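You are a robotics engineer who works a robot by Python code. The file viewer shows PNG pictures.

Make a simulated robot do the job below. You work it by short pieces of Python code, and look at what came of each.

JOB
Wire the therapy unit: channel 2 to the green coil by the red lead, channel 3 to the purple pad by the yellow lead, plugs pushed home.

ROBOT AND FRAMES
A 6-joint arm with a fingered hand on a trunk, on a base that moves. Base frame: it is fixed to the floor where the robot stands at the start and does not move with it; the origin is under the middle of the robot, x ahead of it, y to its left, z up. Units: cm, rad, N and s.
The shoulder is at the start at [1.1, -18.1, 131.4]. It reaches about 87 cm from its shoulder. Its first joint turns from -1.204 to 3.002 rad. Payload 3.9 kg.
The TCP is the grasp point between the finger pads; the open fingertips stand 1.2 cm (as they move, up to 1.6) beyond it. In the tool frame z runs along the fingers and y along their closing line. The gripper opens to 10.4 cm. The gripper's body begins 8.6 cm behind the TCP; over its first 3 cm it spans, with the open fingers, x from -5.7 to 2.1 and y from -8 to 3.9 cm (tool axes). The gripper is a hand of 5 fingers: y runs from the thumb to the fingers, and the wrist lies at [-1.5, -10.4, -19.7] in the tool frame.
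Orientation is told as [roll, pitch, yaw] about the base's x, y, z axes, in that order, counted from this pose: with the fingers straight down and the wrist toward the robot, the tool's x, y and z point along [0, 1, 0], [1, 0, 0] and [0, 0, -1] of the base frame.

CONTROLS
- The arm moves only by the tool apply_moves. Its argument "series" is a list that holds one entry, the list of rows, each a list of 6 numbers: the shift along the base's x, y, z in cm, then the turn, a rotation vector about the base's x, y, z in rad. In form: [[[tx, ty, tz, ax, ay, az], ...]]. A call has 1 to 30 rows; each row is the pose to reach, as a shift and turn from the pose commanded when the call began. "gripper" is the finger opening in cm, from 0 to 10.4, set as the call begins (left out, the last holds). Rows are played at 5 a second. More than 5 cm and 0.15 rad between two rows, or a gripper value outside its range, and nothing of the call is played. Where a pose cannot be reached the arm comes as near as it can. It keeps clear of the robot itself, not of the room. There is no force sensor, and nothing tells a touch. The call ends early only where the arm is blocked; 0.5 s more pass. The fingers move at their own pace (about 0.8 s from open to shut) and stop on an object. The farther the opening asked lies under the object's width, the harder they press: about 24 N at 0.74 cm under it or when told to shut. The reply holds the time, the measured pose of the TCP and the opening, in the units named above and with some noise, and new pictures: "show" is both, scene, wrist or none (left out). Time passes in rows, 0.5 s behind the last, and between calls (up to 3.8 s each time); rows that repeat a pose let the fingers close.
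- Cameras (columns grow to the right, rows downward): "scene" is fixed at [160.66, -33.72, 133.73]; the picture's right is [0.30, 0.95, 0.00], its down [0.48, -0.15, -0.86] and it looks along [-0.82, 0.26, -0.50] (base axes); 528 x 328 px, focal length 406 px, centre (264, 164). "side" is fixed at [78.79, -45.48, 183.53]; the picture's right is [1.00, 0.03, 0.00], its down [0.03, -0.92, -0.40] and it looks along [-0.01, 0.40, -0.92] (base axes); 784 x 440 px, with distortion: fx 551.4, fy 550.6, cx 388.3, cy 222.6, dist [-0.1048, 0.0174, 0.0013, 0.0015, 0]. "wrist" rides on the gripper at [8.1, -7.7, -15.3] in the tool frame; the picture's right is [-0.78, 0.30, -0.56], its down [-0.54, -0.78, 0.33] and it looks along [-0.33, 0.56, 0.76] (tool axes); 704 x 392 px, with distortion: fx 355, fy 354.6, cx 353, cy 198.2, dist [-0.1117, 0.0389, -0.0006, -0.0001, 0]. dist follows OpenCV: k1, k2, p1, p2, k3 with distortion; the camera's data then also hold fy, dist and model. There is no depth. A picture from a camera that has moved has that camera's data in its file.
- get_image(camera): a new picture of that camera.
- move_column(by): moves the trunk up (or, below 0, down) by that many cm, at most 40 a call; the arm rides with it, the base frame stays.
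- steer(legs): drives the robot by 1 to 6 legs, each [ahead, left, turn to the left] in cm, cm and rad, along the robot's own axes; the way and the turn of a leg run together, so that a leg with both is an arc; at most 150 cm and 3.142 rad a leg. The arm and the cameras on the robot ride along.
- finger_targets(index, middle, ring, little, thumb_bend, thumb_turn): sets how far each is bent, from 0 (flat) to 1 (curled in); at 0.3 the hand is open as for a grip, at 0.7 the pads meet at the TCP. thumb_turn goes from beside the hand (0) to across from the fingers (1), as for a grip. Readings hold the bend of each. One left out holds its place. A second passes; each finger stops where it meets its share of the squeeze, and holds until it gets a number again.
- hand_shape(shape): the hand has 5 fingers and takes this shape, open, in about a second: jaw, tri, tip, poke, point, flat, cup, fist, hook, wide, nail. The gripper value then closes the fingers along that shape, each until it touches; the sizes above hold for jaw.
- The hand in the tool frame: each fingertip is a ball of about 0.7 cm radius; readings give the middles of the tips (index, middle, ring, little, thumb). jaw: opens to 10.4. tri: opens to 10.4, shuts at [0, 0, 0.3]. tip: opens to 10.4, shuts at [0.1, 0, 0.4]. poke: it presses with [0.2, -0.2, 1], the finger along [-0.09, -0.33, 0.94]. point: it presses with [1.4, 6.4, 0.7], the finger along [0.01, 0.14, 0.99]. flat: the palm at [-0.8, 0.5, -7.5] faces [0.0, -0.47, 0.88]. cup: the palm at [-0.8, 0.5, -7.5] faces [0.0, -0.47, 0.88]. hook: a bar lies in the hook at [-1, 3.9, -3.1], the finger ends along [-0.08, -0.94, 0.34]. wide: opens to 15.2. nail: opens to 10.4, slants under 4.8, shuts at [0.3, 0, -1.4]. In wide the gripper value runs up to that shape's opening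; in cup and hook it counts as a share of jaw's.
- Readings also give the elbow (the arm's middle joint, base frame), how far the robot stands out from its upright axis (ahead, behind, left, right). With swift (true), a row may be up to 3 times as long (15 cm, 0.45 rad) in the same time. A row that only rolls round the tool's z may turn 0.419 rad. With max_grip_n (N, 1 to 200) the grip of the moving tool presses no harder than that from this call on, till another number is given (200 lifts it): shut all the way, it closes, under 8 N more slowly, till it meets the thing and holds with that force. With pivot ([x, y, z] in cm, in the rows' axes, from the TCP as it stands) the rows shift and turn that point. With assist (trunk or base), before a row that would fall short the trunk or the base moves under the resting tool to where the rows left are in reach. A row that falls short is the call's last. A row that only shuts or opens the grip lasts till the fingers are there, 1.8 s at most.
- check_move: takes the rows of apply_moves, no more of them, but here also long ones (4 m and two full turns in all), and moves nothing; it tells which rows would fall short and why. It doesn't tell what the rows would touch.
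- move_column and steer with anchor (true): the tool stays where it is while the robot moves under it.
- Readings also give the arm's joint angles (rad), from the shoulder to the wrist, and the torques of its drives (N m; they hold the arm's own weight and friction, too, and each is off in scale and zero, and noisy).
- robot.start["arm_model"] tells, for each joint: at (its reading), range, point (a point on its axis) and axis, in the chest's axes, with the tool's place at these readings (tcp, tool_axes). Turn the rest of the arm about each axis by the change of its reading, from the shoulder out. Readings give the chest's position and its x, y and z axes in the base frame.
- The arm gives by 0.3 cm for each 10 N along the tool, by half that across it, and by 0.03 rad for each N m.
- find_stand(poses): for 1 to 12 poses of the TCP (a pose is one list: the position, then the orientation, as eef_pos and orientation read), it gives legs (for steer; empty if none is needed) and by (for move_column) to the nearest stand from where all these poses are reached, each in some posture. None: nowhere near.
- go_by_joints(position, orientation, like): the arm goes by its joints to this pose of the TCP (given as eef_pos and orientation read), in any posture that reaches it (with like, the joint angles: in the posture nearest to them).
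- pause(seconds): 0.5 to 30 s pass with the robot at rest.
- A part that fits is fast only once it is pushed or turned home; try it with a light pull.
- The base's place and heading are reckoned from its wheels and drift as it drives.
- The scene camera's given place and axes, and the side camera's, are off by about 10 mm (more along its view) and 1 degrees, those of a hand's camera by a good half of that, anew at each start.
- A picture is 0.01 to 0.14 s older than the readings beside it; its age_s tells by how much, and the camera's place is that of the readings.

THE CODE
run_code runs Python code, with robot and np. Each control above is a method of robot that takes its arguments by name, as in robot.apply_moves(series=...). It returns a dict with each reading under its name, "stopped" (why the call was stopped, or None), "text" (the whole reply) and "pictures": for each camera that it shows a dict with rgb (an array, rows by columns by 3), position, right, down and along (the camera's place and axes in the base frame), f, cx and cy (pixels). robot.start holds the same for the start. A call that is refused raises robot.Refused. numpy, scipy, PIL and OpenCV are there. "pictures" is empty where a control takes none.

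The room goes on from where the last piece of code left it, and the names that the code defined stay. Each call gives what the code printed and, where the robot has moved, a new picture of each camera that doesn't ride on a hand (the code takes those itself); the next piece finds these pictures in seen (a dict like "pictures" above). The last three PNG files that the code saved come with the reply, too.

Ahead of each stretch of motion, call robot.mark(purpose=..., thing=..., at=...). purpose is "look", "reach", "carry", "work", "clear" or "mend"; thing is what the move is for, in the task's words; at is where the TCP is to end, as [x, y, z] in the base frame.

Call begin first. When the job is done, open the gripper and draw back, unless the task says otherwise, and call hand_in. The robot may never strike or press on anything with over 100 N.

Request:
begin()

```text
The code runs in /workdir/runs/start0.
t: 0.0
eef_pos: [44.12, -40.64, 106.6]
orientation: [0.002, 0.0, -0.002]
grip_width: 10.34
shape: jaw
bend: [0.3, 0.3, 0.3, 0.3, 0.3, 0.97]
fingertips: [[0.54, 5.83, 0.32], [-1.07, 5.87, 0.39], [-2.73, 5.89, 0.08], [-4.33, 5.72, -1.98], [0.0, -5.92, 0.16]]
joint angles: [-0.131, 1.403, 0.0, 2.149, 0.963, -1.019, 0.684]
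joint torques: [6.97, 18.69, 0.1, 1.51, -0.81, 0.72, -0.08]
elbow: [3.26, -50.61, 125.49]
trunk travel left (down, up): [-41.6, 4.1]
robot x, y, heading: [0.01, -0.14, 0.001]
stands out: [51.6, 28.4, 28.4, 58.5]
chest position: [-2.87, -0.52, 131.32]
chest axes: [[1.0, 0.0, -0.0055], [0.0, 1.0, 0.0039], [0.0055, -0.0039, 1.0]]
at 0 s; pictures: scene, side
```

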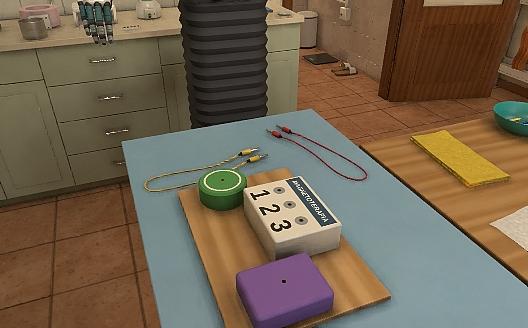

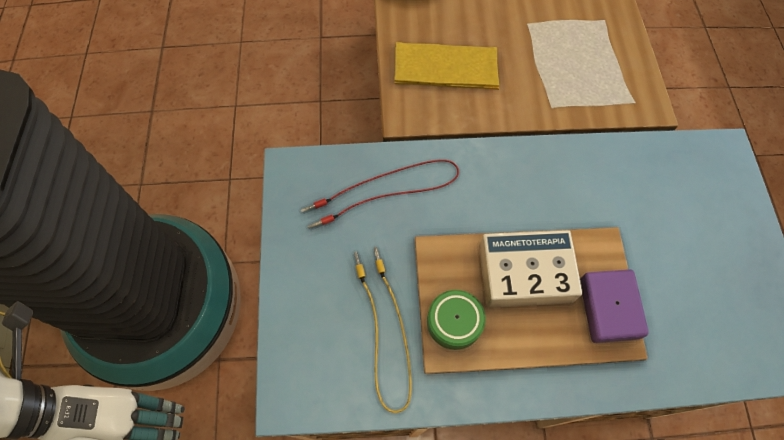

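```python
import numpy as np, cv2, os
from PIL import Image
print(os.getcwd())
for k,v in robot.start.items():
    if k not in('pictures',): print(k, v if k!='text' else '')
for c,p in robot.start['pictures'].items():
    print(c,{k:v for k,v in p.items() if k!='rgb'})
P={}
for c in ['scene','side','wrist']:
    r=robot.get_image(camera=c)
    P[c]=r['pictures'][c]
    print(c,{k:v for k,v in P[c].items() if k!='rgb'})
def crop(img,x0,y0,x1,y1,s,name):
    im=cv2.resize(img[y0:y1,x0:x1],None,fx=s,fy=s,interpolation=cv2.INTER_CUBIC)
    Image.fromarray(im).save(name)
crop(P['side']['rgb'],280,140,680,430,3,'side.png')
crop(P['scene']['rgb'],120,110,400,328,4,'scene.png')
Image.fromarray(P['wrist']['rgb']).save('wrist.png')
```

```text
/workdir/runs/start0
stopped None
text 
t 0.0
eef_pos [44.12, -40.64, 106.6]
orientation [0.002, 0.0, -0.002]
grip_width 10.34
shape jaw
bend [0.3, 0.3, 0.3, 0.3, 0.3, 0.97]
fingertips [[0.54, 5.83, 0.32], [-1.07, 5.87, 0.39], [-2.73, 5.89, 0.08], [-4.33, 5.72, -1.98], [0.0, -5.92, 0.16]]
joint angles [-0.131, 1.403, 0.0, 2.149, 0.963, -1.019, 0.684]
joint torques [6.97, 18.69, 0.1, 1.51, -0.81, 0.72, -0.08]
elbow [3.26, -50.61, 125.49]
trunk travel left (down, up) [-41.6, 4.1]
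robot x, y, heading [0.01, -0.14, 0.001]
stands out [51.6, 28.4, 28.4, 58.5]
chest position [-2.87, -0.52, 131.32]
chest axes [[1.0, 0.0, -0.0055], [0.0, 1.0, 0.0039], [0.0055, -0.0039, 1.0]]
arm_model {'at': [-0.13073, 1.40237, 0.0, 2.1492, 0.96325, -1.0191, 0.68487], 'range': [[-1.15192, 2.96706], [-0.40143, 2.56563], [0.0, 0.0], [0.03491, 2.51327], [-2.86234, 2.86234], [-2.00713, 2.00713], [-3.00197, 3.00197]], 'point': [[3.98, -10.65, 0.15], [3.98, -17.62, 0.18], [3.76, -27.41, -1.44], [6.22, -50.27, -5.58], [15.95, -47.51, -6.4], [36.41, -41.17, -4.42], [39.75, -41.19, -8.8]], 'axis': [[0.0, -1.0, 0.0039], [-0.9915, 0.0005, 0.1303], [0.0, 0.0, 0.0], [0.1284, -0.1637, 0.9781], [0.8421, 0.5389, -0.0204], [0.5034, -0.7719, 0.3884], [0.6062, -0.0048, -0.7953]], 'slides': [False, False, False, False, False, False, False], 'tcp': [46.96, -39.79, -24.1], 'tool_axes': [[-0.0004, 1.0, -0.0063], [1.0, 0.0005, 0.0055], [0.0055, -0.0063, -1.0]]}
scene {'position': array([160.66, -33.72, 133.73]), 'right': array([0.3027, 0.9531, 0.    ]), 'down': array([ 0.4806, -0.1526, -0.8636]), 'along': array([-0.8231,  0.2614, -0.5042]), 'f': 406.2, 'cx': 264.0, 'cy': 164.0, 'age_s': 0.107}
wrist {'position': array([ 36.36, -32.56, 121.79]), 'right': array([ 0.2957, -0.777 ,  0.5557]), 'down': array([-0.7767, -0.5342, -0.3337]), 'along': array([ 0.5562, -0.3329, -0.7615]), 'f': 355.0, 'cx': 353.0, 'cy': 198.2, 'fy': 354.6, 'dist': array([-1.117e-01,  3.890e-02, -6.000e-04, -1.000e-04,  0.000e+00]), 'model': 'radial', 'age_s': 0.029}
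side {'position': array([ 78.79, -45.48, 183.53]), 'right': array([0.9996, 0.0294, 0.    ]), 'down': array([ 0.027 , -0.917 , -0.3979]), 'along': array([-0.0117,  0.3978, -0.9174]), 'f': 551.4, 'cx': 388.3, 'cy': 222.6, 'fy': 550.6, 'dist': array([-0.1048,  0.0174,  0.0013,  0.0015,  0.    ]), 'model': 'radial', 'age_s': 0.053}
scene {'position': array([160.66, -33.72, 133.73]), 'right': array([0.3027, 0.9531, 0.    ]), 'down': array([ 0.4806, -0.1526, -0.8636]), 'along': array([-0.8231,  0.2614, -0.5042]), 'f': 406.2, 'cx': 264.0, 'cy': 164.0, 'age_s': 0.107}
side {'position': array([ 78.79, -45.48, 183.53]), 'right': array([0.9996, 0.0294, 0.    ]), 'down': array([ 0.027 , -0.917 , -0.3979]), 'along': array([-0.0117,  0.3978, -0.9174]), 'f': 551.4, 'cx': 388.3, 'cy': 222.6, 'fy': 550.6, 'dist': array([-0.1048,  0.0174,  0.0013,  0.0015,  0.    ]), 'model': 'radial', 'age_s': 0.053}
wrist {'position': array([ 36.36, -32.56, 121.79]), 'right': array([ 0.2957, -0.777 ,  0.5557]), 'down': array([-0.7767, -0.5342, -0.3337]), 'along': array([ 0.5562, -0.3329, -0.7615]), 'f': 355.0, 'cx': 353.0, 'cy': 198.2, 'fy': 354.6, 'dist': array([-1.117e-01,  3.890e-02, -6.000e-04, -1.000e-04,  0.000e+00]), 'model': 'radial', 'age_s': 0.029}
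at 0 s; pictures: side.png, scene.png, wrist.png
```

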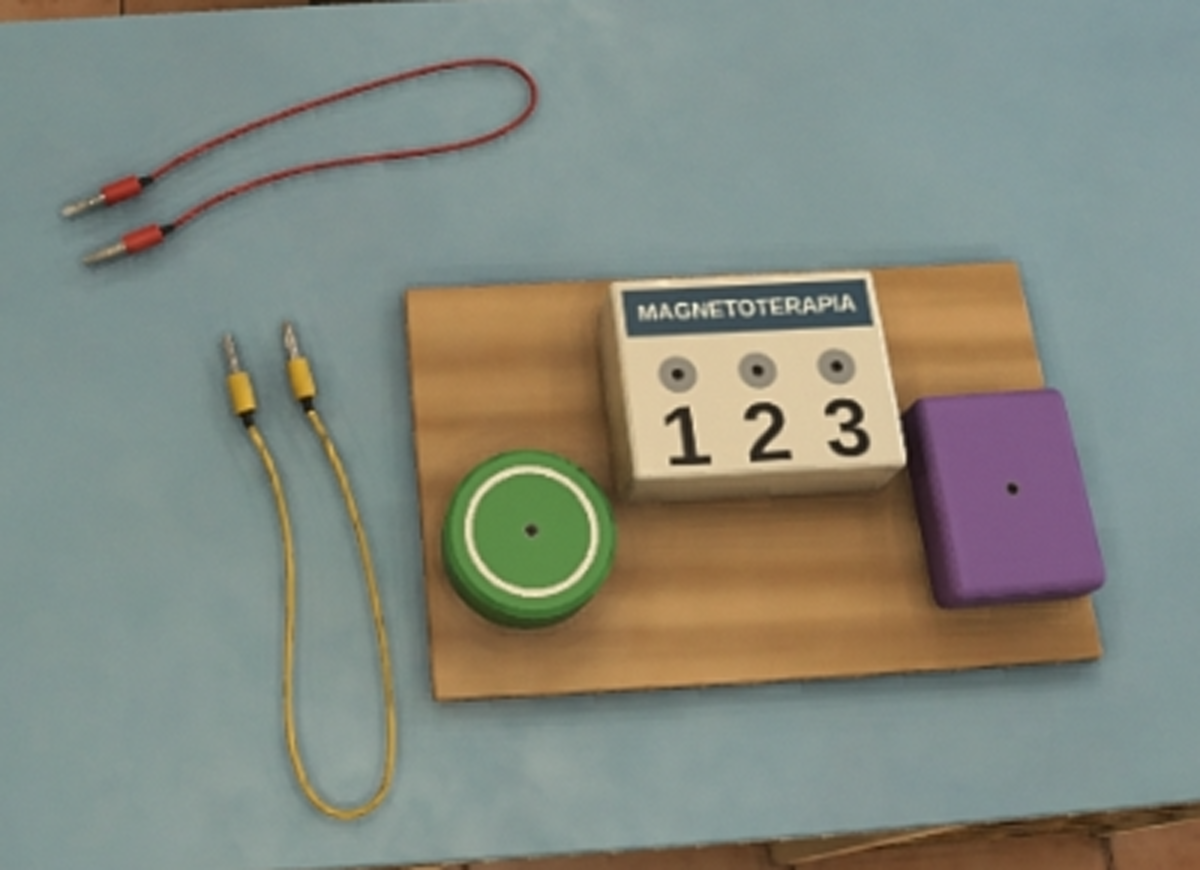

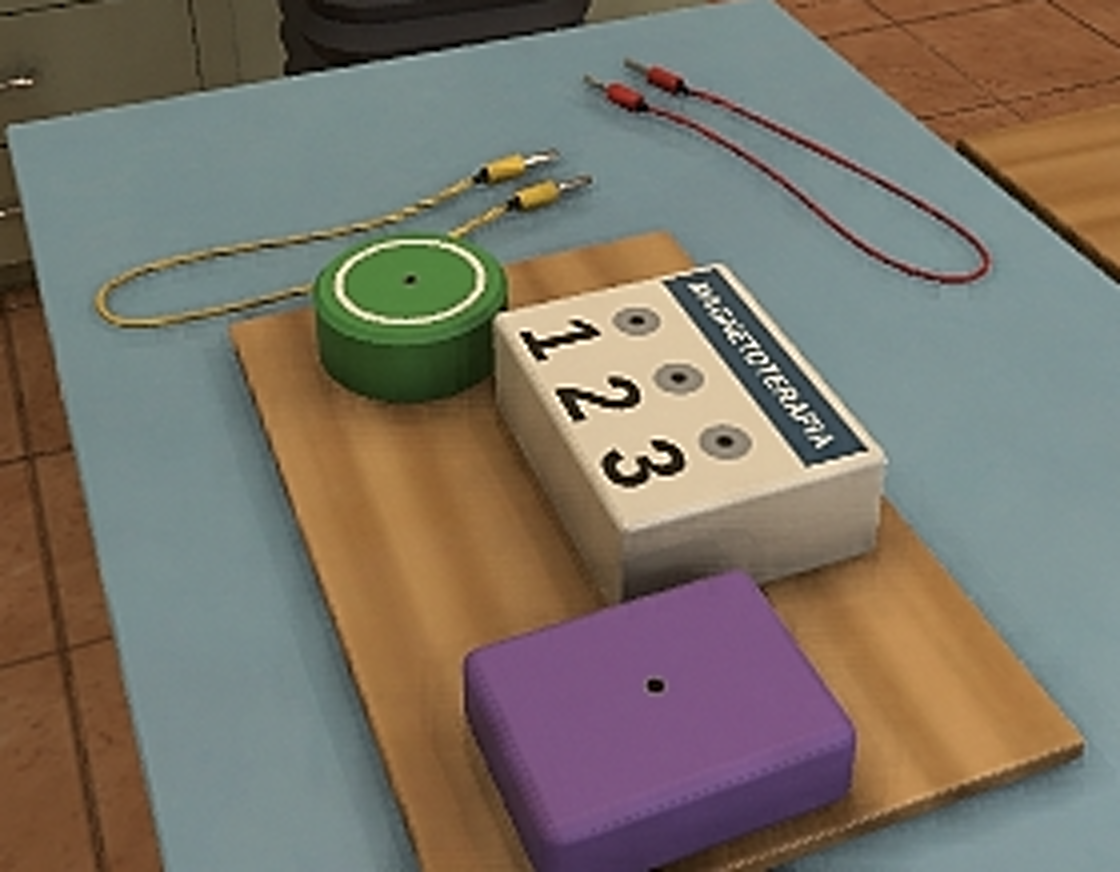

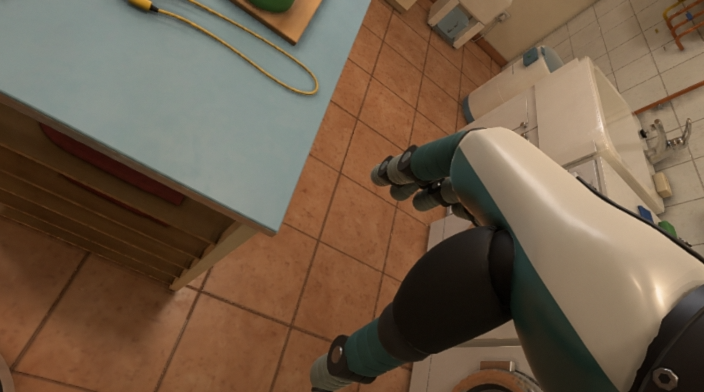

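```python
def Rcam(p): return np.array([p['right'],p['down'],p['along']],float)
def Kd(p):
    K=np.array([[p['f'],0,p['cx']],[0,p.get('fy',p['f']),p['cy']],[0,0,1]],float)
    return K,np.array(p.get('dist',[0]*5),float)
def ray(p,u,v):
    K,d=Kd(p)
    x=cv2.undistortPointsIter(np.array([[[u,v]]],float),K,d,None,None,(3,50,1e-10))[0,0]
    r=Rcam(p).T@np.array([x[0],x[1],1]); return np.array(p['position'],float),r/np.linalg.norm(r)
def proj(p,X):
    K,d=Kd(p)
    Xc=(np.atleast_2d(X)-p['position'])@Rcam(p).T
    return cv2.projectPoints(Xc.astype(float),np.zeros(3),np.zeros(3),K,d)[0][:,0]
def tri(rays):
    A=np.zeros((3,3));b=np.zeros(3)
    for o,r in rays:
        M=np.eye(3)-np.outer(r,r);A+=M;b+=M@o
    X=np.linalg.solve(A,b)
    return X,[float(np.linalg.norm(np.cross(X-o,r))) for o,r in rays]
def onz(p,u,v,z):
    o,r=ray(p,u,v); return o+r*(z-o[2])/r[2]
sd=lambda x,y:(280+(x+.5)/3-.5,140+(y+.5)/3-.5)
sc=lambda x,y:(120+(x+.5)/4-.5,110+(y+.5)/4-.5)
pts={'ch1':((678,373),(637,320)),'ch2':((757,370),(679,377)),'ch3':((836,366),(725,441)),'coil':((531,530),(409,279)),'pad':((1012,488),(655,685)),
'redA_tip':((63,213),(626,63)),'redA_body':((122,190),(665,79)),'redB_tip':((84,262),(585,78)),'redB_body':((143,238),(625,97)),
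'yA_tip':((227,334),(557,154)),'yA_body':((241,393),(503,168)),'yB_tip':((288,322),(592,179)),'yB_body':((301,378),(538,195)),
'board_nl':((407,290),(668,232)),'board_nr':((436,698),(230,324)),'board_fl':((1018,263),(1084,745))}
np.set_printoptions(precision=2,suppress=True)
for k,(a,b) in pts.items():
    print(k,*tri([ray(P['side'],*sd(*a)),ray(P['scene'],*sc(*b))]))
print('table corner',tri([ray(P['side'],257,434),ray(P['scene'],122,142),ray(P['wrist'],275,233)]))
print('table corner',tri([ray(P['side'],265,148),ray(P['scene'],311,109)]))
print('board nr',tri([ray(P['side'],*sd(436,698)),ray(P['scene'],*sc(230,324)),ray(P['wrist'],295,43)]))
crop(P['side']['rgb'],290,185,400,295,9,'side.png')
crop(P['scene']['rgb'],230,115,310,175,12,'scene.png')
crop(P['wrist']['rgb'],110,0,350,110,4,'wrist.png')
```

```text
ch1 [ 99.11 -11.69  89.58] [0.556392017240673, 0.5563920172406869]
ch2 [103.97 -11.34  89.47] [0.5458560963020985, 0.5458560963020863]
ch3 [108.88 -10.99  89.38] [0.4839208281486018, 0.4839208281485954]
coil [ 90.16 -21.15  88.32] [0.6602651460045889, 0.6602651460045907]
pad [119.61 -18.01  87.55] [0.3988292505157673, 0.398829250515753]
redA_tip [60.04  0.9  84.  ] [1.0425101139490125, 1.0425101139490143]
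redA_body [63.9   2.52 84.26] [0.9821865701665122, 0.9821865701665243]
redB_tip [61.77 -2.72 84.14] [0.9951726567537181, 0.9951726567537027]
redB_body [65.54 -0.97 84.17] [0.9275859473500436, 0.9275859473500432]
yA_tip [71.39 -7.55 83.84] [0.8130891407933369, 0.8130891407933332]
yA_body [ 72.49 -11.53  84.02] [0.8613123216598146, 0.8613123216598162]
yB_tip [75.31 -6.52 83.83] [0.8953527122103675, 0.8953527122103648]
yB_body [ 76.26 -10.34  83.86] [0.8800066648088642, 0.8800066648088624]
board_nl [82.98 -4.17 83.9 ] [0.812189543919595, 0.8121895439196004]
board_nr [ 84.84 -30.27  83.95] [0.7749923071835548, 0.7749923071835539]
board_fl [123.92  -1.37  83.33] [0.29142883426495886, 0.29142883426494687]
table corner (array([ 54.82, -41.7 ,  82.43]), [1.2280822278638248, 1.074115236434647, 0.6429259271608496])
table corner (array([50.93, 15.68, 83.49]), [1.1208316434641128, 1.1208316434641177])
board nr (array([ 84.28, -30.31,  83.02]), [0.8895564629537713, 1.0232977941173471, 0.6294039975945097])
at 0 s; pictures: side.png, scene.png, wrist.png
```

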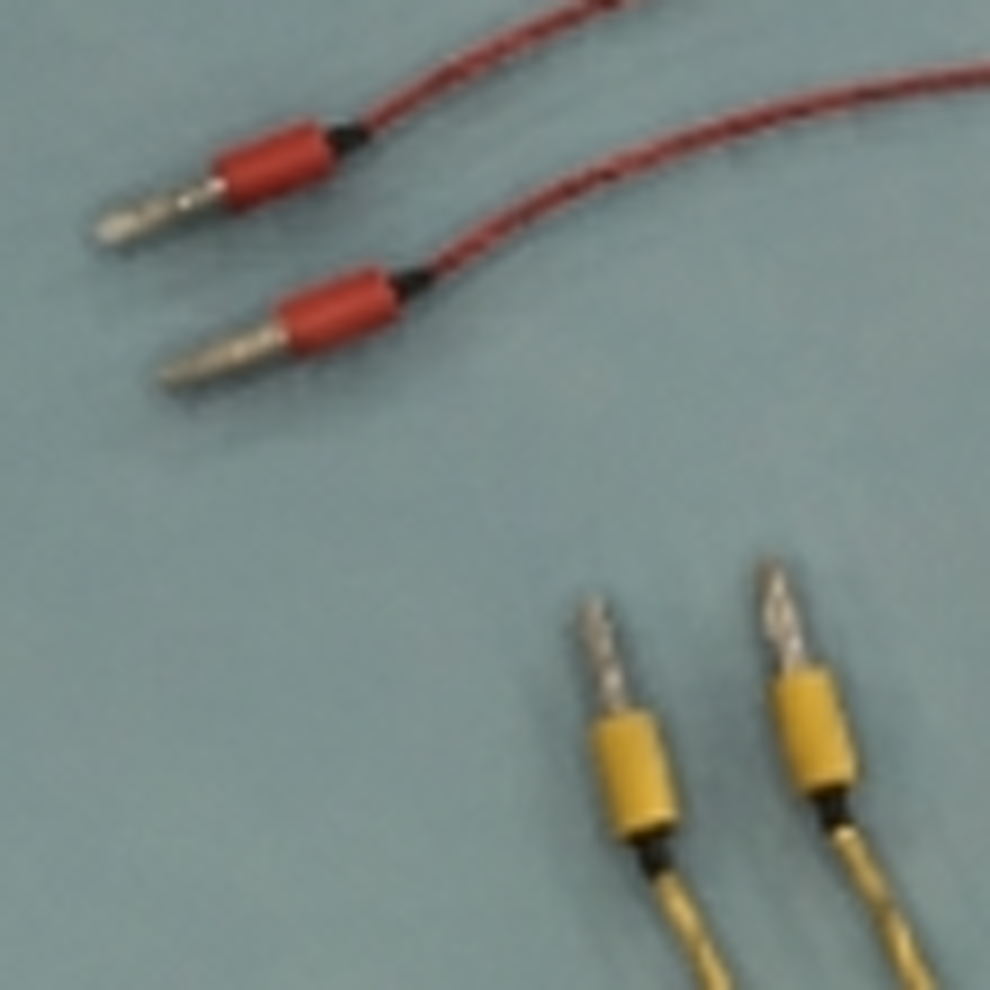

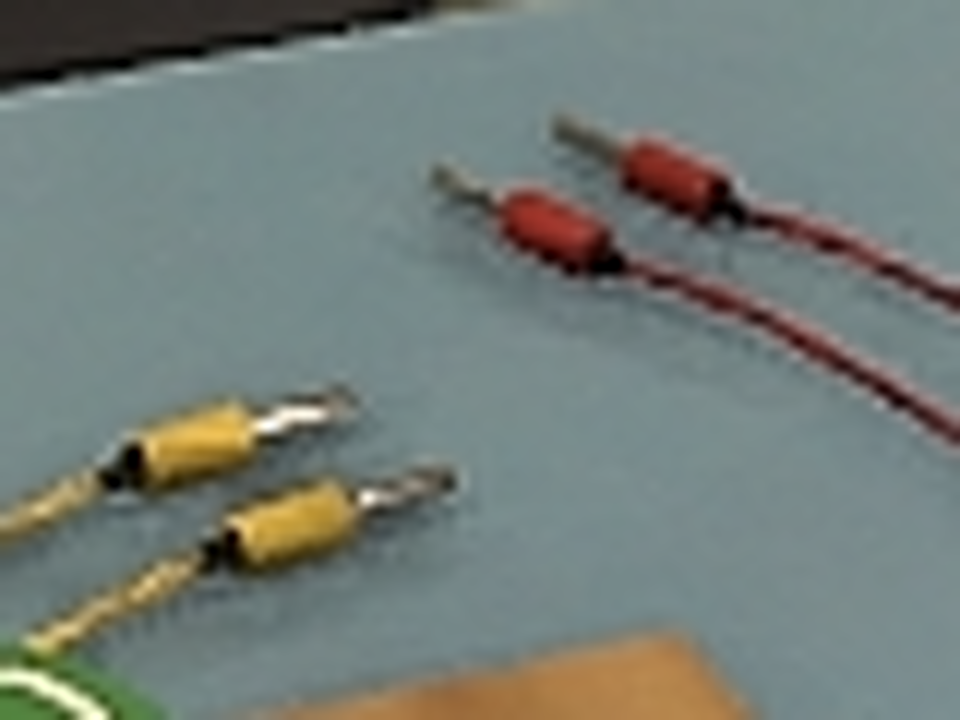

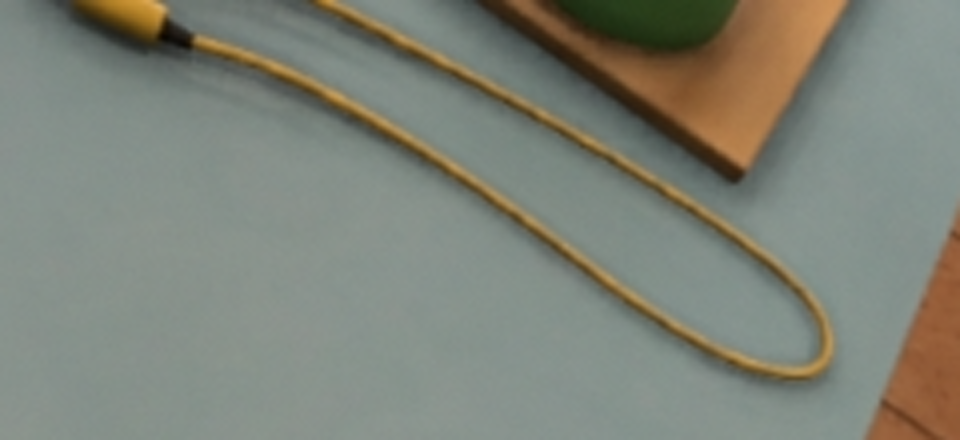

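```python
from scipy.spatial.transform import Rotation as Rot
R0=np.array([[0,1,0],[1,0,0],[0,0,-1]],float).T
def rpy2R(o): return Rot.from_euler('xyz',o).as_matrix()@R0
def R2rpy(R): return Rot.from_matrix(R@R0.T).as_euler('xyz')
def toolR(psi,tilt):
    # psi: azimuth of tool y (deg); tilt>0: fingers point toward the index (+x) side, index side up
    p=np.radians(psi);t=np.radians(tilt)
    y=np.array([np.cos(p),np.sin(p),0]);l=np.array([-np.sin(p),np.cos(p),0]);up=np.array([0,0,1.])
    z=-up*np.cos(t)+l*np.sin(t);x=np.cross(y,z)
    return np.array([x,y,z]).T
def pose(p,R): return [float(v) for v in list(p)+list(R2rpy(R))]
print(toolR(0,0),toolR(0,45))
for uv in [(430,230),(425,300),(410,385),(465,100),(490,75),(430,45),(176,290)]:
    print(uv,onz(P['wrist'],*uv,0))
for uv in [(0,207),(120,180),(0,320),(140,320)]:
    print('scene',uv,onz(P['scene'],*uv,0))
def cablelen(pl):
    X=np.array([onz(P['side'],*sd(*q),83.2) for q in pl]);return np.linalg.norm(np.diff(X,axis=0),axis=1).sum(),X
print(cablelen([(152,180),(200,148),(270,118),(350,92),(430,70),(490,61),(520,70),(535,95),(520,122),(480,141),(420,152),(340,164),(270,180),(210,202),(174,226)])[0])
print(cablelen([(250,425),(275,470),(290,550),(290,650),(290,740),(305,790),(345,818),(378,800),(392,750),(385,650),(365,550),(340,470),(311,408)])[0])
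for nm,ps in {
 'red':[pose([64,2.5,83.7],toolR(114,40)),pose([65.5,-1,83.7],toolR(114,40))],
 'yel':[pose([72.5,-11.5,83.7],toolR(14,40)),pose([76.3,-10.3,83.7],toolR(14,40))],
 'ins0':[pose([104,-11.3,91],toolR(0,-50)),pose([119.6,-18,89],toolR(0,-50))],
 'ins90':[pose([104,-11.3,91],toolR(90,-50)),pose([119.6,-18,89],toolR(90,-50))],
 'ins45':[pose([104,-11.3,91],toolR(45,-50)),pose([119.6,-18,89],toolR(45,-50))],
 'ins135':[pose([104,-11.3,91],toolR(135,-50)),pose([119.6,-18,89],toolR(135,-50))],
 }.items():
    try:
        r=robot.find_stand(poses=ps);print(nm,r['text'])
    except Exception as e: print(nm,e)
```

```text
[[-0.  1. -0.]
 [ 1.  0.  0.]
 [ 0.  0. -1.]] [[-0.    1.   -0.  ]
 [ 0.71  0.    0.71]
 [ 0.71  0.   -0.71]]
(430, 230) [ 136.4  -132.62    0.  ]
(425, 300) [ 100.31 -138.63    0.  ]
(410, 385) [  62.42 -140.32    0.  ]
(465, 100) [ 253.31 -140.24   -0.  ]
(490, 75) [ 311.22 -162.76   -0.  ]
(430, 45) [276.35 -99.44   0.  ]
(176, 290) [ 57.28 -40.62   0.  ]
scene (0, 207) [ -56.89 -117.74    0.  ]
scene (120, 180) [-65.81 -54.22   0.  ]
scene (0, 320) [  27.03 -100.38    0.  ]
scene (140, 320) [ 43.72 -47.82   0.  ]
56.985085480411
52.86310935886934
red legs: [[15.0, 0.0, 0.0], [0.0, 0.0, 0.524]]
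by: -30.0
yel legs: [[15.0, 0.0, 0.0]]
by: -20.0
ins0 legs: [[52.5, 52.5, 0.0]]
by: -40.0
ins90 legs: [[60.0, -75.0, 0.0], [0.0, 0.0, 1.571]]
by: -20.0
ins45 legs: [[22.5, -7.5, 0.0], [0.0, 0.0, 0.524]]
by: -40.0
ins135 legs: [[67.5, -75.0, 0.0], [0.0, 0.0, 1.047]]
by: -30.0
at 0 s; pictures: scene, side
```

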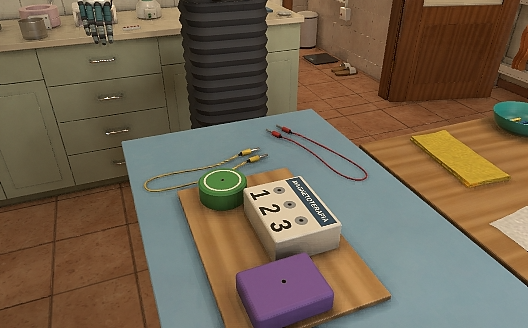

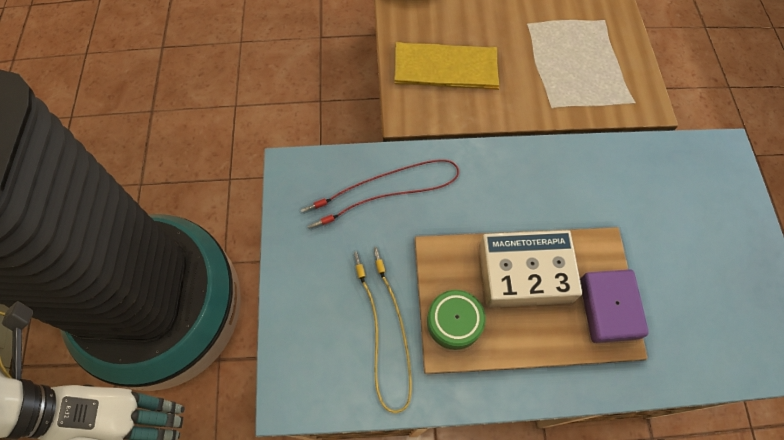

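```python
AM=robot.start['arm_model']
q_at=np.array(AM['at']);JP=np.array(AM['point']);JA=np.array(AM['axis']);JR=np.array(AM['range'])
T_tcp=np.array(AM['tcp']);T_ax=np.array(AM['tool_axes']).T
IDX=[0,1,3,4,5,6]
def rotm(a,t):
    a=a/np.linalg.norm(a);K=np.array([[0,-a[2],a[1]],[a[2],0,-a[0]],[-a[1],a[0],0]]);return np.eye(3)+np.sin(t)*K+(1-np.cos(t))*K@K
def fk(q):
    R=np.eye(3);t=np.zeros(3);pts=[];ax=[]
    for i in IDX:
        p=R@JP[i]+t;a=R@JA[i];pts.append(p);ax.append(a)
        Ri=rotm(a,q[i]-q_at[i]);R=Ri@R;t=Ri@(t-p)+p
    return R@T_tcp+t,R@T_ax,np.array(pts),np.array(ax)
def ik(p,Rt,q0,it=60):
    q=np.array(q0,float)
    for k in range(it):
        x,R,pts,ax=fk(q)
        e=np.r_[p-x,20*Rot.from_matrix(Rt@R.T).as_rotvec()]
        if np.linalg.norm(e)<0.02:break
        J=np.r_[np.cross(ax,x-pts).T,20*ax.T]
        dq=J.T@np.linalg.solve(J@J.T+0.5*np.eye(6),e)
        m=np.abs(dq).max()
        if m>0.4:dq*=0.4/m
        q[IDX]+=dq;q=np.clip(q,JR[:,0],JR[:,1])
    return q,np.linalg.norm(e)
def Rz(a): return Rot.from_euler('z',a).as_matrix()
def tochest(p,R,st):
    x,y,h,dz=st;Rb=Rz(np.radians(h));c=np.array([x,y,131.3+dz])+Rb@np.array([-2.87,-0.4,0])
    return Rb.T@(np.array(p,float)-c),Rb.T@R
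def marg(q): return np.minimum(q-JR[:,0],JR[:,1]-q)[IDX].min()
print(max(np.linalg.norm(fk([0,1.4,0,e,0,0,0])[2][4]-JP[1]) for e in np.linspace(0,1,11)))
picks={'rA':([64,2.5,83.7],114),'rB':([65.5,-1,83.7],114),'yA':([72.5,-11.5,83.7],14),'yB':([76.3,-10.3,83.7],14)}
socks={'ch2':[104,-11.3,91],'coil':[90.2,-21.2,90],'ch3':[108.9,-11,91],'pad':[119.6,-18,89]}
def report(st,tp=40,ti=-50):
    print('stand',st)
    for k,(p,psi) in picks.items():
        for nm,R in(('+',toolR(psi,tp)),('-',toolR(psi+180,-tp))):
            q,e=ik(*tochest(p,R,st),q_at);print('  ',k,nm,'%.1f'%e,q[IDX],'m %.2f'%marg(q))
    for k,p in socks.items():
        s=''
        for psi in range(-30,211,30):
            q,e=ik(*tochest(p,toolR(psi,ti),st),q_at);s+=' %d:%s'%(psi,'ok%.1f'%marg(q) if e<0.1 else '-%.0f'%e)
        print('  ',k,s)
for st in [(60,-73,90,-20),(70,-73,70,-20),(45,-72,70,-25),(22,-15,30,-30),(30,-58,60,-30)]:report(st)
```

```text
63.97719303142266
stand (60, -73, 90, -20)
   rA + 6.3 [ 1.14 -0.03  0.62  0.74 -1.27 -0.13] m 0.38
   rA - 18.9 [ 1.3  -0.12  0.43  0.3  -2.01  2.8 ] m 0.00
   rB + 3.4 [ 1.14 -0.    0.62  0.79 -1.31 -0.17] m 0.40
   rB - 16.0 [ 1.29 -0.11  0.43  0.32 -2.01  2.8 ] m 0.00
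   yA + 3.4 [ 0.47 -0.4   1.46 -0.99 -1.21  1.62] m 0.00
   yA - 0.0 [ 0.68  0.08  1.53  0.87 -1.65 -1.76] m 0.35
   yB + 0.0 [ 0.51 -0.36  1.45 -0.88 -1.23  1.6 ] m 0.04
   yB - 0.0 [ 0.72  0.17  1.44  0.96 -1.63 -1.8 ] m 0.37
   ch2  -30:-14 0:-11 30:-23 60:ok0.5 90:ok0.6 120:ok0.8 150:ok0.9 180:ok0.6 210:-6
   coil  -30:-14 0:-5 30:ok0.0 60:ok0.2 90:ok0.2 120:ok0.4 150:ok0.3 180:ok0.5 210:ok0.2
   ch3  -30:-16 0:-38 30:-27 60:ok0.6 90:ok0.7 120:ok0.9 150:ok0.9 180:ok0.5 210:-45
   pad  -30:-15 0:-40 30:-17 60:ok0.7 90:ok0.8 120:ok0.9 150:ok0.3 180:-2 210:-9
stand (70, -73, 70, -20)
   rA + 16.8 [ 1.2  -0.4   0.43  0.44 -1.06  0.05] m 0.00
   rA - 29.8 [ 1.48 -0.4   0.03  0.37 -1.82  2.95] m 0.00
   rB + 12.9 [ 1.2  -0.4   0.43  0.5  -1.1  -0.03] m 0.00
   rB - 26.2 [ 1.48 -0.4   0.03  0.39 -1.82  2.95] m 0.00
   yA + 41.3 [ 0.34 -0.4   1.39 -1.6  -1.03  1.46] m 0.00
   yA - 9.9 [ 0.83 -0.4   1.13  0.45 -1.57 -1.97] m 0.00
   yB + 34.7 [ 0.43 -0.4   1.31 -1.4  -1.06  1.51] m 0.00
   yB - 3.0 [ 0.91 -0.4   1.01  0.55 -1.54 -2.  ] m 0.00
   ch2  -30:-17 0:-14 30:-30 60:-12 90:-2 120:ok0.1 150:ok0.3 180:ok0.5 210:-4
   coil  -30:-13 0:-12 30:-14 60:-21 90:-28 120:-33 150:-11 180:ok0.2 210:ok0.0
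   ch3  -30:-17 0:-14 30:-34 60:-10 90:ok0.1 120:ok0.2 150:ok0.4 180:ok0.5 210:-7
   pad  -30:-15 0:-24 30:-26 60:ok0.2 90:ok0.3 120:ok0.5 150:ok0.7 180:ok0.4 210:-8
stand (45, -72, 70, -25)
   rA + 10.3 [ 1.17 -0.17  0.7   0.71 -1.34 -0.16] m 0.23
   rA - 22.9 [ 1.56 -0.25  0.03  0.24 -1.83  2.69] m 0.00
   rB + 8.4 [ 1.18 -0.13  0.7   0.75 -1.45 -0.2 ] m 0.27
   rB - 20.3 [ 1.56 -0.24  0.03  0.24 -1.83  2.66] m 0.00
   yA + 5.4 [ 0.65 -0.4   1.37 -0.75 -1.18  1.31] m 0.00
   yA - 0.0 [ 1.08 -0.03  0.94  0.91 -1.74 -2.08] m 0.26
   yB + 0.0 [ 0.71 -0.39  1.3  -0.65 -1.17  1.32] m 0.02
   yB - 0.0 [ 1.29  0.03  0.52  0.92 -1.65 -2.27] m 0.36
   ch2  -30:-22 0:-52 30:-45 60:-26 90:ok0.4 120:ok0.6 150:-1 180:-11 210:-16
   coil  -30:-11 0:-6 30:-4 60:ok0.1 90:ok0.2 120:ok0.4 150:ok0.5 180:ok0.3 210:-2
   ch3  -30:-25 0:-59 30:-50 60:-20 90:-1 120:ok0.5 150:-5 180:-16 210:-19
   pad  -30:-24 0:-60 30:-28 60:-32 90:-2 120:-2 150:-10 180:-22 210:-22
stand (22, -15, 30, -30)
   rA + 11.9 [ 0.96 -0.01  1.35  1.34 -2.01 -0.19] m 0.00
   rA - 19.0 [ 1.24 -0.4   0.55 -0.77 -2.01  1.43] m 0.00
   rB + 12.5 [ 0.96  0.08  1.36  1.44 -2.01 -0.18] m 0.00
   rB - 19.0 [ 1.17 -0.4   0.68 -0.91 -2.01  1.27] m 0.00
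   yA + 0.0 [ 0.17  0.8   2.38  0.87 -1.34  1.18] m 0.13
   yA - 13.3 [ 0.89  0.5   1.46  1.88 -2.01 -2.03] m 0.00
   yB + 0.0 [ 0.31  0.63  2.23  0.84 -1.46  1.03] m 0.28
   yB - 15.5 [ 1.04  0.43  1.2   1.64 -2.01 -2.22] m 0.00
   ch2  -30:-46 0:-29 30:ok0.4 60:ok0.5 90:ok0.7 120:-1 150:-11 180:-15 210:-23
   coil  -30:ok0.1 0:ok0.3 30:ok0.4 60:ok0.4 90:ok0.5 120:-6 150:ok0.0 180:-11 210:-19
   ch3  -30:-54 0:-32 30:-14 60:ok0.6 90:ok0.6 120:-7 150:-17 180:-18 210:-24
   pad  -30:-60 0:-29 30:-9 60:-7 90:-10 120:-18 150:-27 180:-27 210:-31
stand (30, -58, 60, -30)
   rA + 7.8 [ 1.28 -0.08  0.65  0.85 -1.74 -0.34] m 0.27
   rA - 17.9 [ 1.62 -0.24  0.03  0.14 -1.85  2.46] m 0.00
   rB + 6.0 [ 1.29 -0.04  0.62  0.88 -1.79 -0.38] m 0.22
   rB - 16.6 [ 1.61 -0.22  0.03  0.11 -1.85  2.41] m 0.00
   yA + 0.0 [ 0.63 -0.29  1.77 -0.35 -1.48  0.96] m 0.11
   yA - 1.0 [ 1.08  0.16  1.11  1.17 -2.01 -2.07] m 0.00
   yB + 0.0 [ 0.69 -0.18  1.67 -0.25 -1.45  1.  ] m 0.22
   yB - 0.0 [ 1.28  0.18  0.7   1.06 -1.98 -2.3 ] m 0.03
   ch2  -30:-58 0:-55 30:-35 60:-16 90:ok0.6 120:ok0.5 150:-7 180:-17 210:-19
   coil  -30:-8 0:-19 30:ok0.3 60:ok0.3 90:ok0.5 120:ok0.5 150:ok0.5 180:ok0.1 210:-15
   ch3  -30:-34 0:-60 30:-48 60:-6 90:-2 120:-4 150:-12 180:-21 210:-22
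   pad  -30:-75 0:-59 30:-52 60:-10 90:-7 120:-11 150:-18 180:-26 210:-27
at 0 s; pictures: none, as the robot has not moved
```

```python
import time,itertools
t0=time.time()
def tabledist(x,y):
    # table corner approx (54.8,-41.5), axes turned by ~4deg
    a=np.radians(3.8);u=(x-54.8)*np.cos(a)+(y+41.5)*np.sin(a);v=-(x-54.8)*np.sin(a)+(y+41.5)*np.cos(a)
    return np.hypot(max(-u,0),max(-v,0))
seeds={'r':[1.14,0,0,0.8,0.74,-1.27,-0.13],'y':[0.6,-0.2,0,1.5,-0.6,-1.3,1.3]}
def qual(q,e):
    if e>0.1: return -e/10
    return min(marg(q),q[3]-0.6)
res=[]
for x,h,dz in itertools.product([30,36,42,48,54,60],[80,90,100,110,120],[-15,-25,-35]):
    y=-60
    while tabledist(x,y)<32:y-=0.5
    st=(x,y,h,dz);qs=[]
    for k,(p,psi) in picks.items():
        qs.append(qual(*ik(*tochest(p,toolR(psi,40),st),seeds[k[0]],30)))
    for k,p in socks.items():
        qs.append(max(qual(*ik(*tochest(p,toolR(psi,-50),st),q_at,30)) for psi in(75,105)))
    res.append((min(qs),st,np.array(qs)))
res.sort(key=lambda r:-r[0])
for r in res[:15]:print('%.2f'%r[0],r[1],r[2])
print(time.time()-t0)
for uv in [(257,434),(784,396),(265,148),(744,128)]:print(onz(P['side'],*uv,83))
```

```text
-0.34 (60, -73.5, 100, -35) [-0.34 -0.18  0.11  0.23  0.4   0.15  0.46  0.5 ]
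-0.38 (60, -73.5, 100, -25) [-0.38 -0.05  0.12  0.24  0.59  0.34  0.68  0.48]
-0.39 (60, -73.5, 110, -15) [-0.39 -0.04  0.35  0.47  0.5   0.25  0.83  0.79]
-0.42 (54, -73.5, 100, -35) [-0.42 -0.07  0.28  0.3   0.47  0.23  0.51  0.55]
-0.45 (54, -73.5, 110, -15) [-0.45 -0.06  0.53  0.62  0.22  0.32  0.21  0.71]
-0.46 (54, -73.5, 100, -25) [-0.46 -0.18  0.29  0.41  0.7   0.25  0.81  0.45]
-0.48 (60, -73.5, 110, -35) [-0.05  0.36  0.21  0.19  0.61  0.09  0.43 -0.48]
-0.48 (36, -67.5, 100, -35) [-0.48 -0.05  0.18  0.31  0.8  -0.03  0.6   0.04]
-0.51 (48, -73.0, 110, -35) [-0.27  0.17  0.1   0.14  0.61  0.17  0.64 -0.51]
-0.53 (36, -67.5, 100, -25) [-0.53 -0.18  0.44  0.54  0.43 -0.14  0.58  0.15]
-0.54 (30, -62.0, 90, -25) [-0.54 -0.25  0.46  0.56  0.5   0.52  0.07 -0.52]
-0.55 (48, -73.0, 110, -15) [-0.55 -0.25  0.6   0.63  0.24  0.41  0.19  0.52]
-0.55 (60, -73.5, 100, -15) [-0.55 -0.27  0.15  0.26  0.82  0.49  0.91  0.46]
-0.56 (30, -62.0, 90, -35) [-0.46 -0.15  0.24  0.36  0.57  0.51  0.26 -0.56]
-0.56 (48, -73.0, 100, -35) [-0.56 -0.19  0.25  0.27  0.57  0.29  0.57  0.57]
8.707679986953735
[ 55.88 -42.56  83.  ]
[151.55 -34.62  83.  ]
[50.73 14.69 83.  ]
[157.05  23.87  83.  ]
at 0 s; pictures: none, as the robot has not moved
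```

```python
def tobase(p,R,st):
    x,y,h=st[:3];Rb=Rz(np.radians(h));return Rb.T@(np.array(p,float)-[x,y,0]),Rb.T@R
for st in [(60,-73,100),(60,-73,110),(54,-73,105),(54,-73,95),(45,-72,95)]:
    print(st)
    for k,(p,psi) in picks.items():
        r=robot.find_stand(poses=[pose(*tobase(p,toolR(psi,40),st))]);print('   ',k,r['text'].replace('\n',' '))
    for k in('coil','pad'):
        r=robot.find_stand(poses=[pose(*tobase(socks[k],toolR(90,-50),st))]);print('   ',k,r['text'].replace('\n',' '))
p,R=tobase(picks['rA'][0],toolR(114,40),(54,-73,105))
cur=np.array(robot.start['eef_pos']);Rc=rpy2R(robot.start['orientation'])
r=robot.check_move(series=[[list(p-cur)+list(Rot.from_matrix(R@Rc.T).as_rotvec())]]);print(r['text'])
```

```text
(60, -73, 100)
    rA legs: [[15.0, 0.0, 0.0]] by: -20.0
    rB legs: [[15.0, -7.5, 0.0]] by: -10.0
    yA legs: [] by: -10.0
    yB legs: [] by: -10.0
    coil legs: [] by: 0.0
    pad legs: [] by: -10.0
(60, -73, 110)
    rA legs: [[7.5, 0.0, 0.0]] by: -30.0
    rB legs: [] by: -40.0
    yA legs: [] by: 0.0
    yB legs: [] by: 0.0
    coil legs: [] by: 0.0
    pad legs: [[0.0, -7.5, 0.0]] by: 0.0
(54, -73, 105)
    rA legs: [[15.0, 0.0, 0.0]] by: -20.0
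    rB legs: [[7.5, -7.5, 0.0]] by: -20.0
    yA legs: [] by: 0.0
    yB legs: [] by: -10.0
    coil legs: [] by: 0.0
    pad legs: [[7.5, -7.5, 0.0]] by: 0.0
(54, -73, 95)
    rA legs: [[15.0, -7.5, 0.0]] by: -20.0
    rB legs: [[7.5, 0.0, 0.0]] by: -30.0
    yA legs: [] by: -10.0
    yB legs: [] by: -10.0
    coil legs: [] by: 0.0
    pad legs: [] by: -20.0
(45, -72, 95)
    rA legs: [[15.0, -7.5, 0.0]] by: -20.0
    rB legs: [[15.0, 0.0, 0.0]] by: -20.0
    yA legs: [] by: -10.0
    yB legs: [] by: -10.0
    coil legs: [] by: 0.0
    pad legs: [[7.5, -7.5, 0.0]] by: -10.0
would fall short: row 1 (row 1: the arm is stretched; short by 9.7 cm and 0.175 rad; the last pose is in reach with the trunk moved by -30.0 cm; with assist the robot looks for a place from which the rows are in reach)
fingertips at the last pose, as now bent (base frame): [[75.9, -27.5, 84.0], [76.2, -28.7, 82.8], [76.5, -30.2, 82.0], [76.6, -32.6, 82.5], [64.5, -29.8, 83.6]]
at 0 s; pictures: scene, side
```

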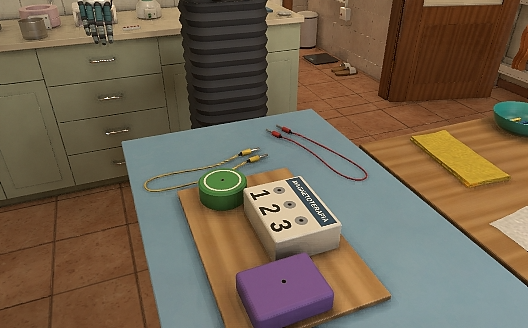

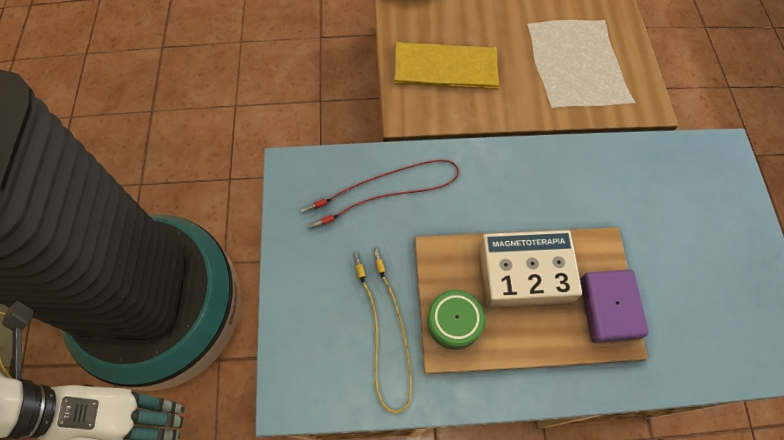

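```python
def probe(p,R,st):
    p,R=tobase(p,R,st)
    r=robot.check_move(series=[[[float(v) for v in list(p-cur)+list(Rot.from_matrix(R@Rc.T).as_rotvec())]]]);return r['text'].split('\n')[0][:220]
for y in(-71,-73,-75,-78,-82,-86):
    print(y,probe(picks['rA'][0],toolR(114,40),(54,y,105)), [round(ik(*tochest(picks['rA'][0],toolR(114,40),(54,y,105,dz)),seeds['r'])[1],1) for dz in(-20,-30,-40)])
for tl in (20,30,40,50):
    print(tl,[round(ik(*tochest(picks['rA'][0],toolR(114,tl),(54,-73,105,dz)),seeds['r'])[1],1) for dz in(-20,-30,-40)])
```

```text
-71 would fall short: row 1 (row 1: the arm is stretched; short by 7.8 cm and 0.157 rad; the last pose is in reach with the trunk moved by -25.0 cm; with assist the robot looks for a place from which the rows are in reach) [np.float64(1.8), np.float64(0.0), np.float64(0.3)]
-73 would fall short: row 1 (row 1: the arm is stretched; short by 9.7 cm and 0.175 rad; the last pose is in reach with the trunk moved by -30.0 cm; with assist the robot looks for a place from which the rows are in reach) [np.float64(4.0), np.float64(3.0), np.float64(2.9)]
-75 would fall short: row 1 (row 1: the arm is stretched; short by 11.3 cm and 0.209 rad; the last pose is in reach with the trunk moved by -35.0 cm; with assist the robot looks for a place from which the rows are in reach) [np.float64(5.9), np.float64(5.0), np.float64(5.4)]
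-78 would fall short: row 1 (row 1: the arm is stretched; short by 13.9 cm and 0.244 rad; the last pose is in reach with the trunk moved by -30.0 cm; with assist the robot looks for a place from which the rows are in reach) [np.float64(8.7), np.float64(7.7), np.float64(8.0)]
-82 would fall short: row 1 (row 1: the arm is stretched; short by 17.3 cm and 0.297 rad; no clear posture reaches the last pose from here; it does with the base 10.0 cm ahead and 0.0 to the left and the trunk moved by -30.0 [np.float64(12.7), np.float64(11.8), np.float64(12.2)]
-86 would fall short: row 1 (row 1: the arm is stretched; short by 20.7 cm and 0.314 rad; no clear posture reaches the last pose from here; it does with the base 20.0 cm ahead and 0.0 to the left and the trunk moved by -30.0 [np.float64(16.6), np.float64(15.8), np.float64(16.3)]
20 [np.float64(0.0), np.float64(0.0), np.float64(0.1)]
30 [np.float64(2.3), np.float64(0.9), np.float64(1.4)]
40 [np.float64(4.0), np.float64(3.0), np.float64(2.9)]
50 [np.float64(6.5), np.float64(3.6), np.float64(4.6)]
at 0 s; pictures: scene, side
```

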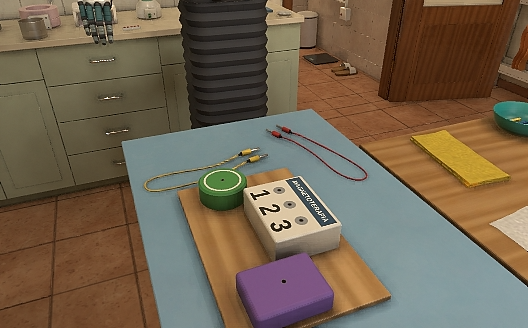

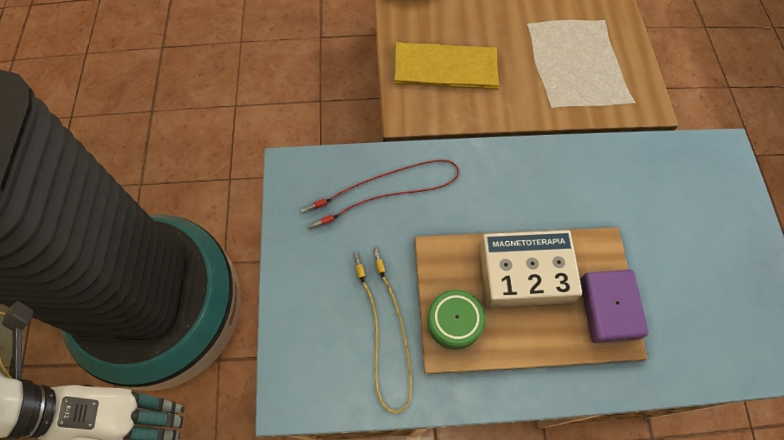

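```python
def twist(a,b):
    # a,b: (x,y,heading rad) -> leg
    th=b[2]-a[2];d=Rz(-a[2])[:2,:2]@(np.array(b[:2])-np.array(a[:2]))
    if abs(th)<1e-6:return [float(d[0]),float(d[1]),0.]
    V=np.array([[np.sin(th),-(1-np.cos(th))],[1-np.cos(th),np.sin(th)]])/th
    v=np.linalg.solve(V,d);return [float(v[0]),float(v[1]),float(th)]
STAND=(55,-77,np.radians(102))
L=np.array(twist((0,0,0),STAND));print(L)
LOG=[]
def state(r,keys=('t','eef_pos','orientation','grip_width','fingertips','joint angles','elbow','robot x, y, heading','chest position','stopped')):
    for k in keys:print(k,r.get(k))
robot.mark(purpose='reach',thing='red lead',at=[65.5,-1,83.7])
r=robot.steer(legs=[[float(v) for v in L*0.45]]);state(r)
w=robot.get_image(camera='wrist');Image.fromarray(w['pictures']['wrist']['rgb']).save('wrist.png')
```

```text
[ -28.89 -104.46    1.78]
t 4.2
eef_pos [66.02, -44.79, 106.59]
orientation [0.002, 0.0, 0.782]
grip_width 10.34
fingertips [[0.54, 5.83, 0.32], [-1.07, 5.87, 0.39], [-2.73, 5.89, 0.08], [-4.33, 5.72, -1.98], [0.0, -5.92, 0.16]]
joint angles [-0.131, 1.405, 0.0, 2.154, 0.963, -1.019, 0.689]
elbow [44.31, -80.78, 125.56]
robot x, y, heading [6.0, -46.88, 0.782]
chest position [4.72, -49.48, 131.35]
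stopped None
at 4 s; pictures: scene, side, wrist.png
```

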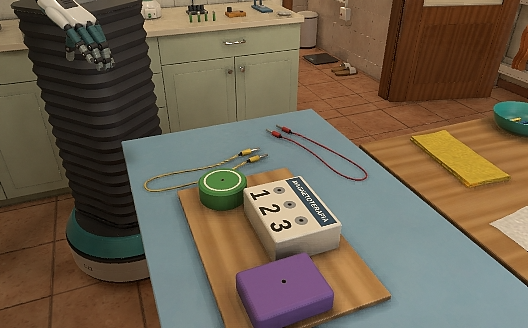

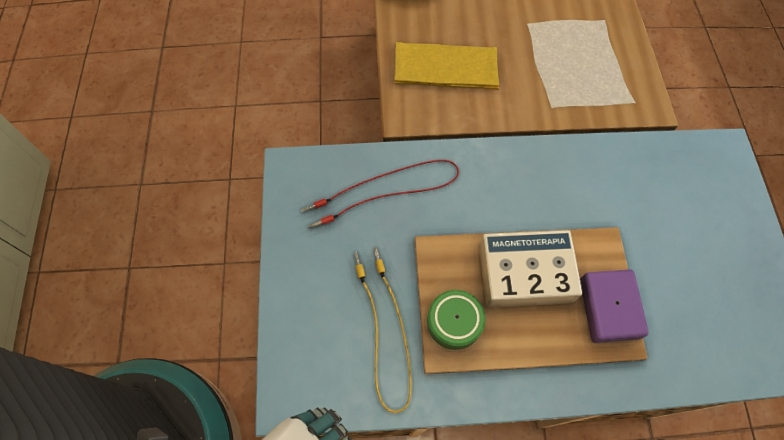

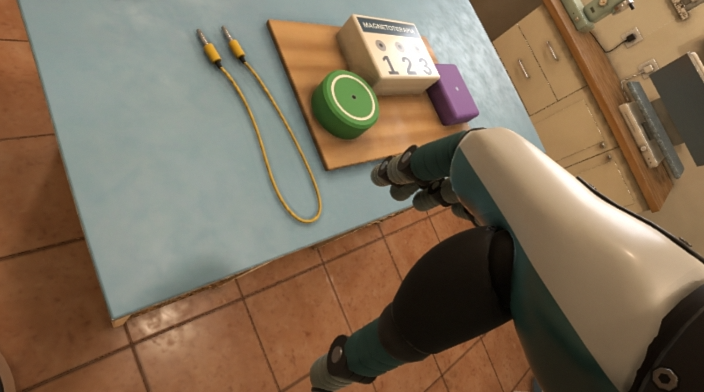

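```python
W1=w['pictures']['wrist']
Xc,e=tri([ray(W1,113,320),ray(P['wrist'],275,233)]);print('corner',Xc,e)
print('board nr',tri([ray(W1,326,168),ray(P['wrist'],295,43)]))
for uv in[(113,320),(250,270),(400,212),(60,160)]:print(onz(W1,*uv,82.5))
b=r['robot x, y, heading']
yS=min(-76.0,Xc[1]-34.0);print(yS)
L2=twist(b,(55,yS,np.radians(102)));print(L2)
# clearance along the arc
m=1e9
for s in np.linspace(0,1,50):
    th=L2[2]*s+1e-9;V=np.array([[np.sin(th),-(1-np.cos(th))],[1-np.cos(th),np.sin(th)]])/th
    xy=np.array(b[:2])+Rz(b[2])[:2,:2]@V@(np.array(L2[:2])*s);m=min(m,np.linalg.norm(xy-Xc[:2]))
print('clear',m-28.4)
if m-28.4>3.5:
    r=robot.steer(legs=[L2]);state(r)
    W2=robot.get_image(camera='wrist')['pictures']['wrist'];Image.fromarray(W2['rgb']).save('wrist.png')
```

```text
corner [ 55.59 -42.45  79.23] [0.03743258947106287, 0.03743258947106749]
board nr (array([ 85.98, -30.52,  80.77]), [0.09369403256027774, 0.09369403256029572])
[ 55.56 -42.58  82.5 ]
[ 69.55 -41.86  82.5 ]
[ 95.45 -40.24  82.5 ]
[ 54.19 -26.2   82.5 ]
-76.45075890968997
[-14.955415015684567, -57.774236130606084, 0.9982358370342161]
clear 5.578293420674015
t 9.7
eef_pos [84.96, -23.8, 106.59]
orientation [0.002, -0.001, 1.773]
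grip_width 10.34
fingertips [[0.54, 5.83, 0.32], [-1.07, 5.87, 0.39], [-2.73, 5.89, 0.08], [-4.33, 5.72, -1.98], [0.0, -5.92, 0.16]]
joint angles [-0.133, 1.405, 0.0, 2.149, 0.965, -1.016, 0.684]
elbow [103.12, -61.51, 125.5]
robot x, y, heading [54.0, -74.88, 1.772]
chest position [54.94, -77.73, 131.32]
stopped None
at 10 s; pictures: scene, side, wrist.png
```

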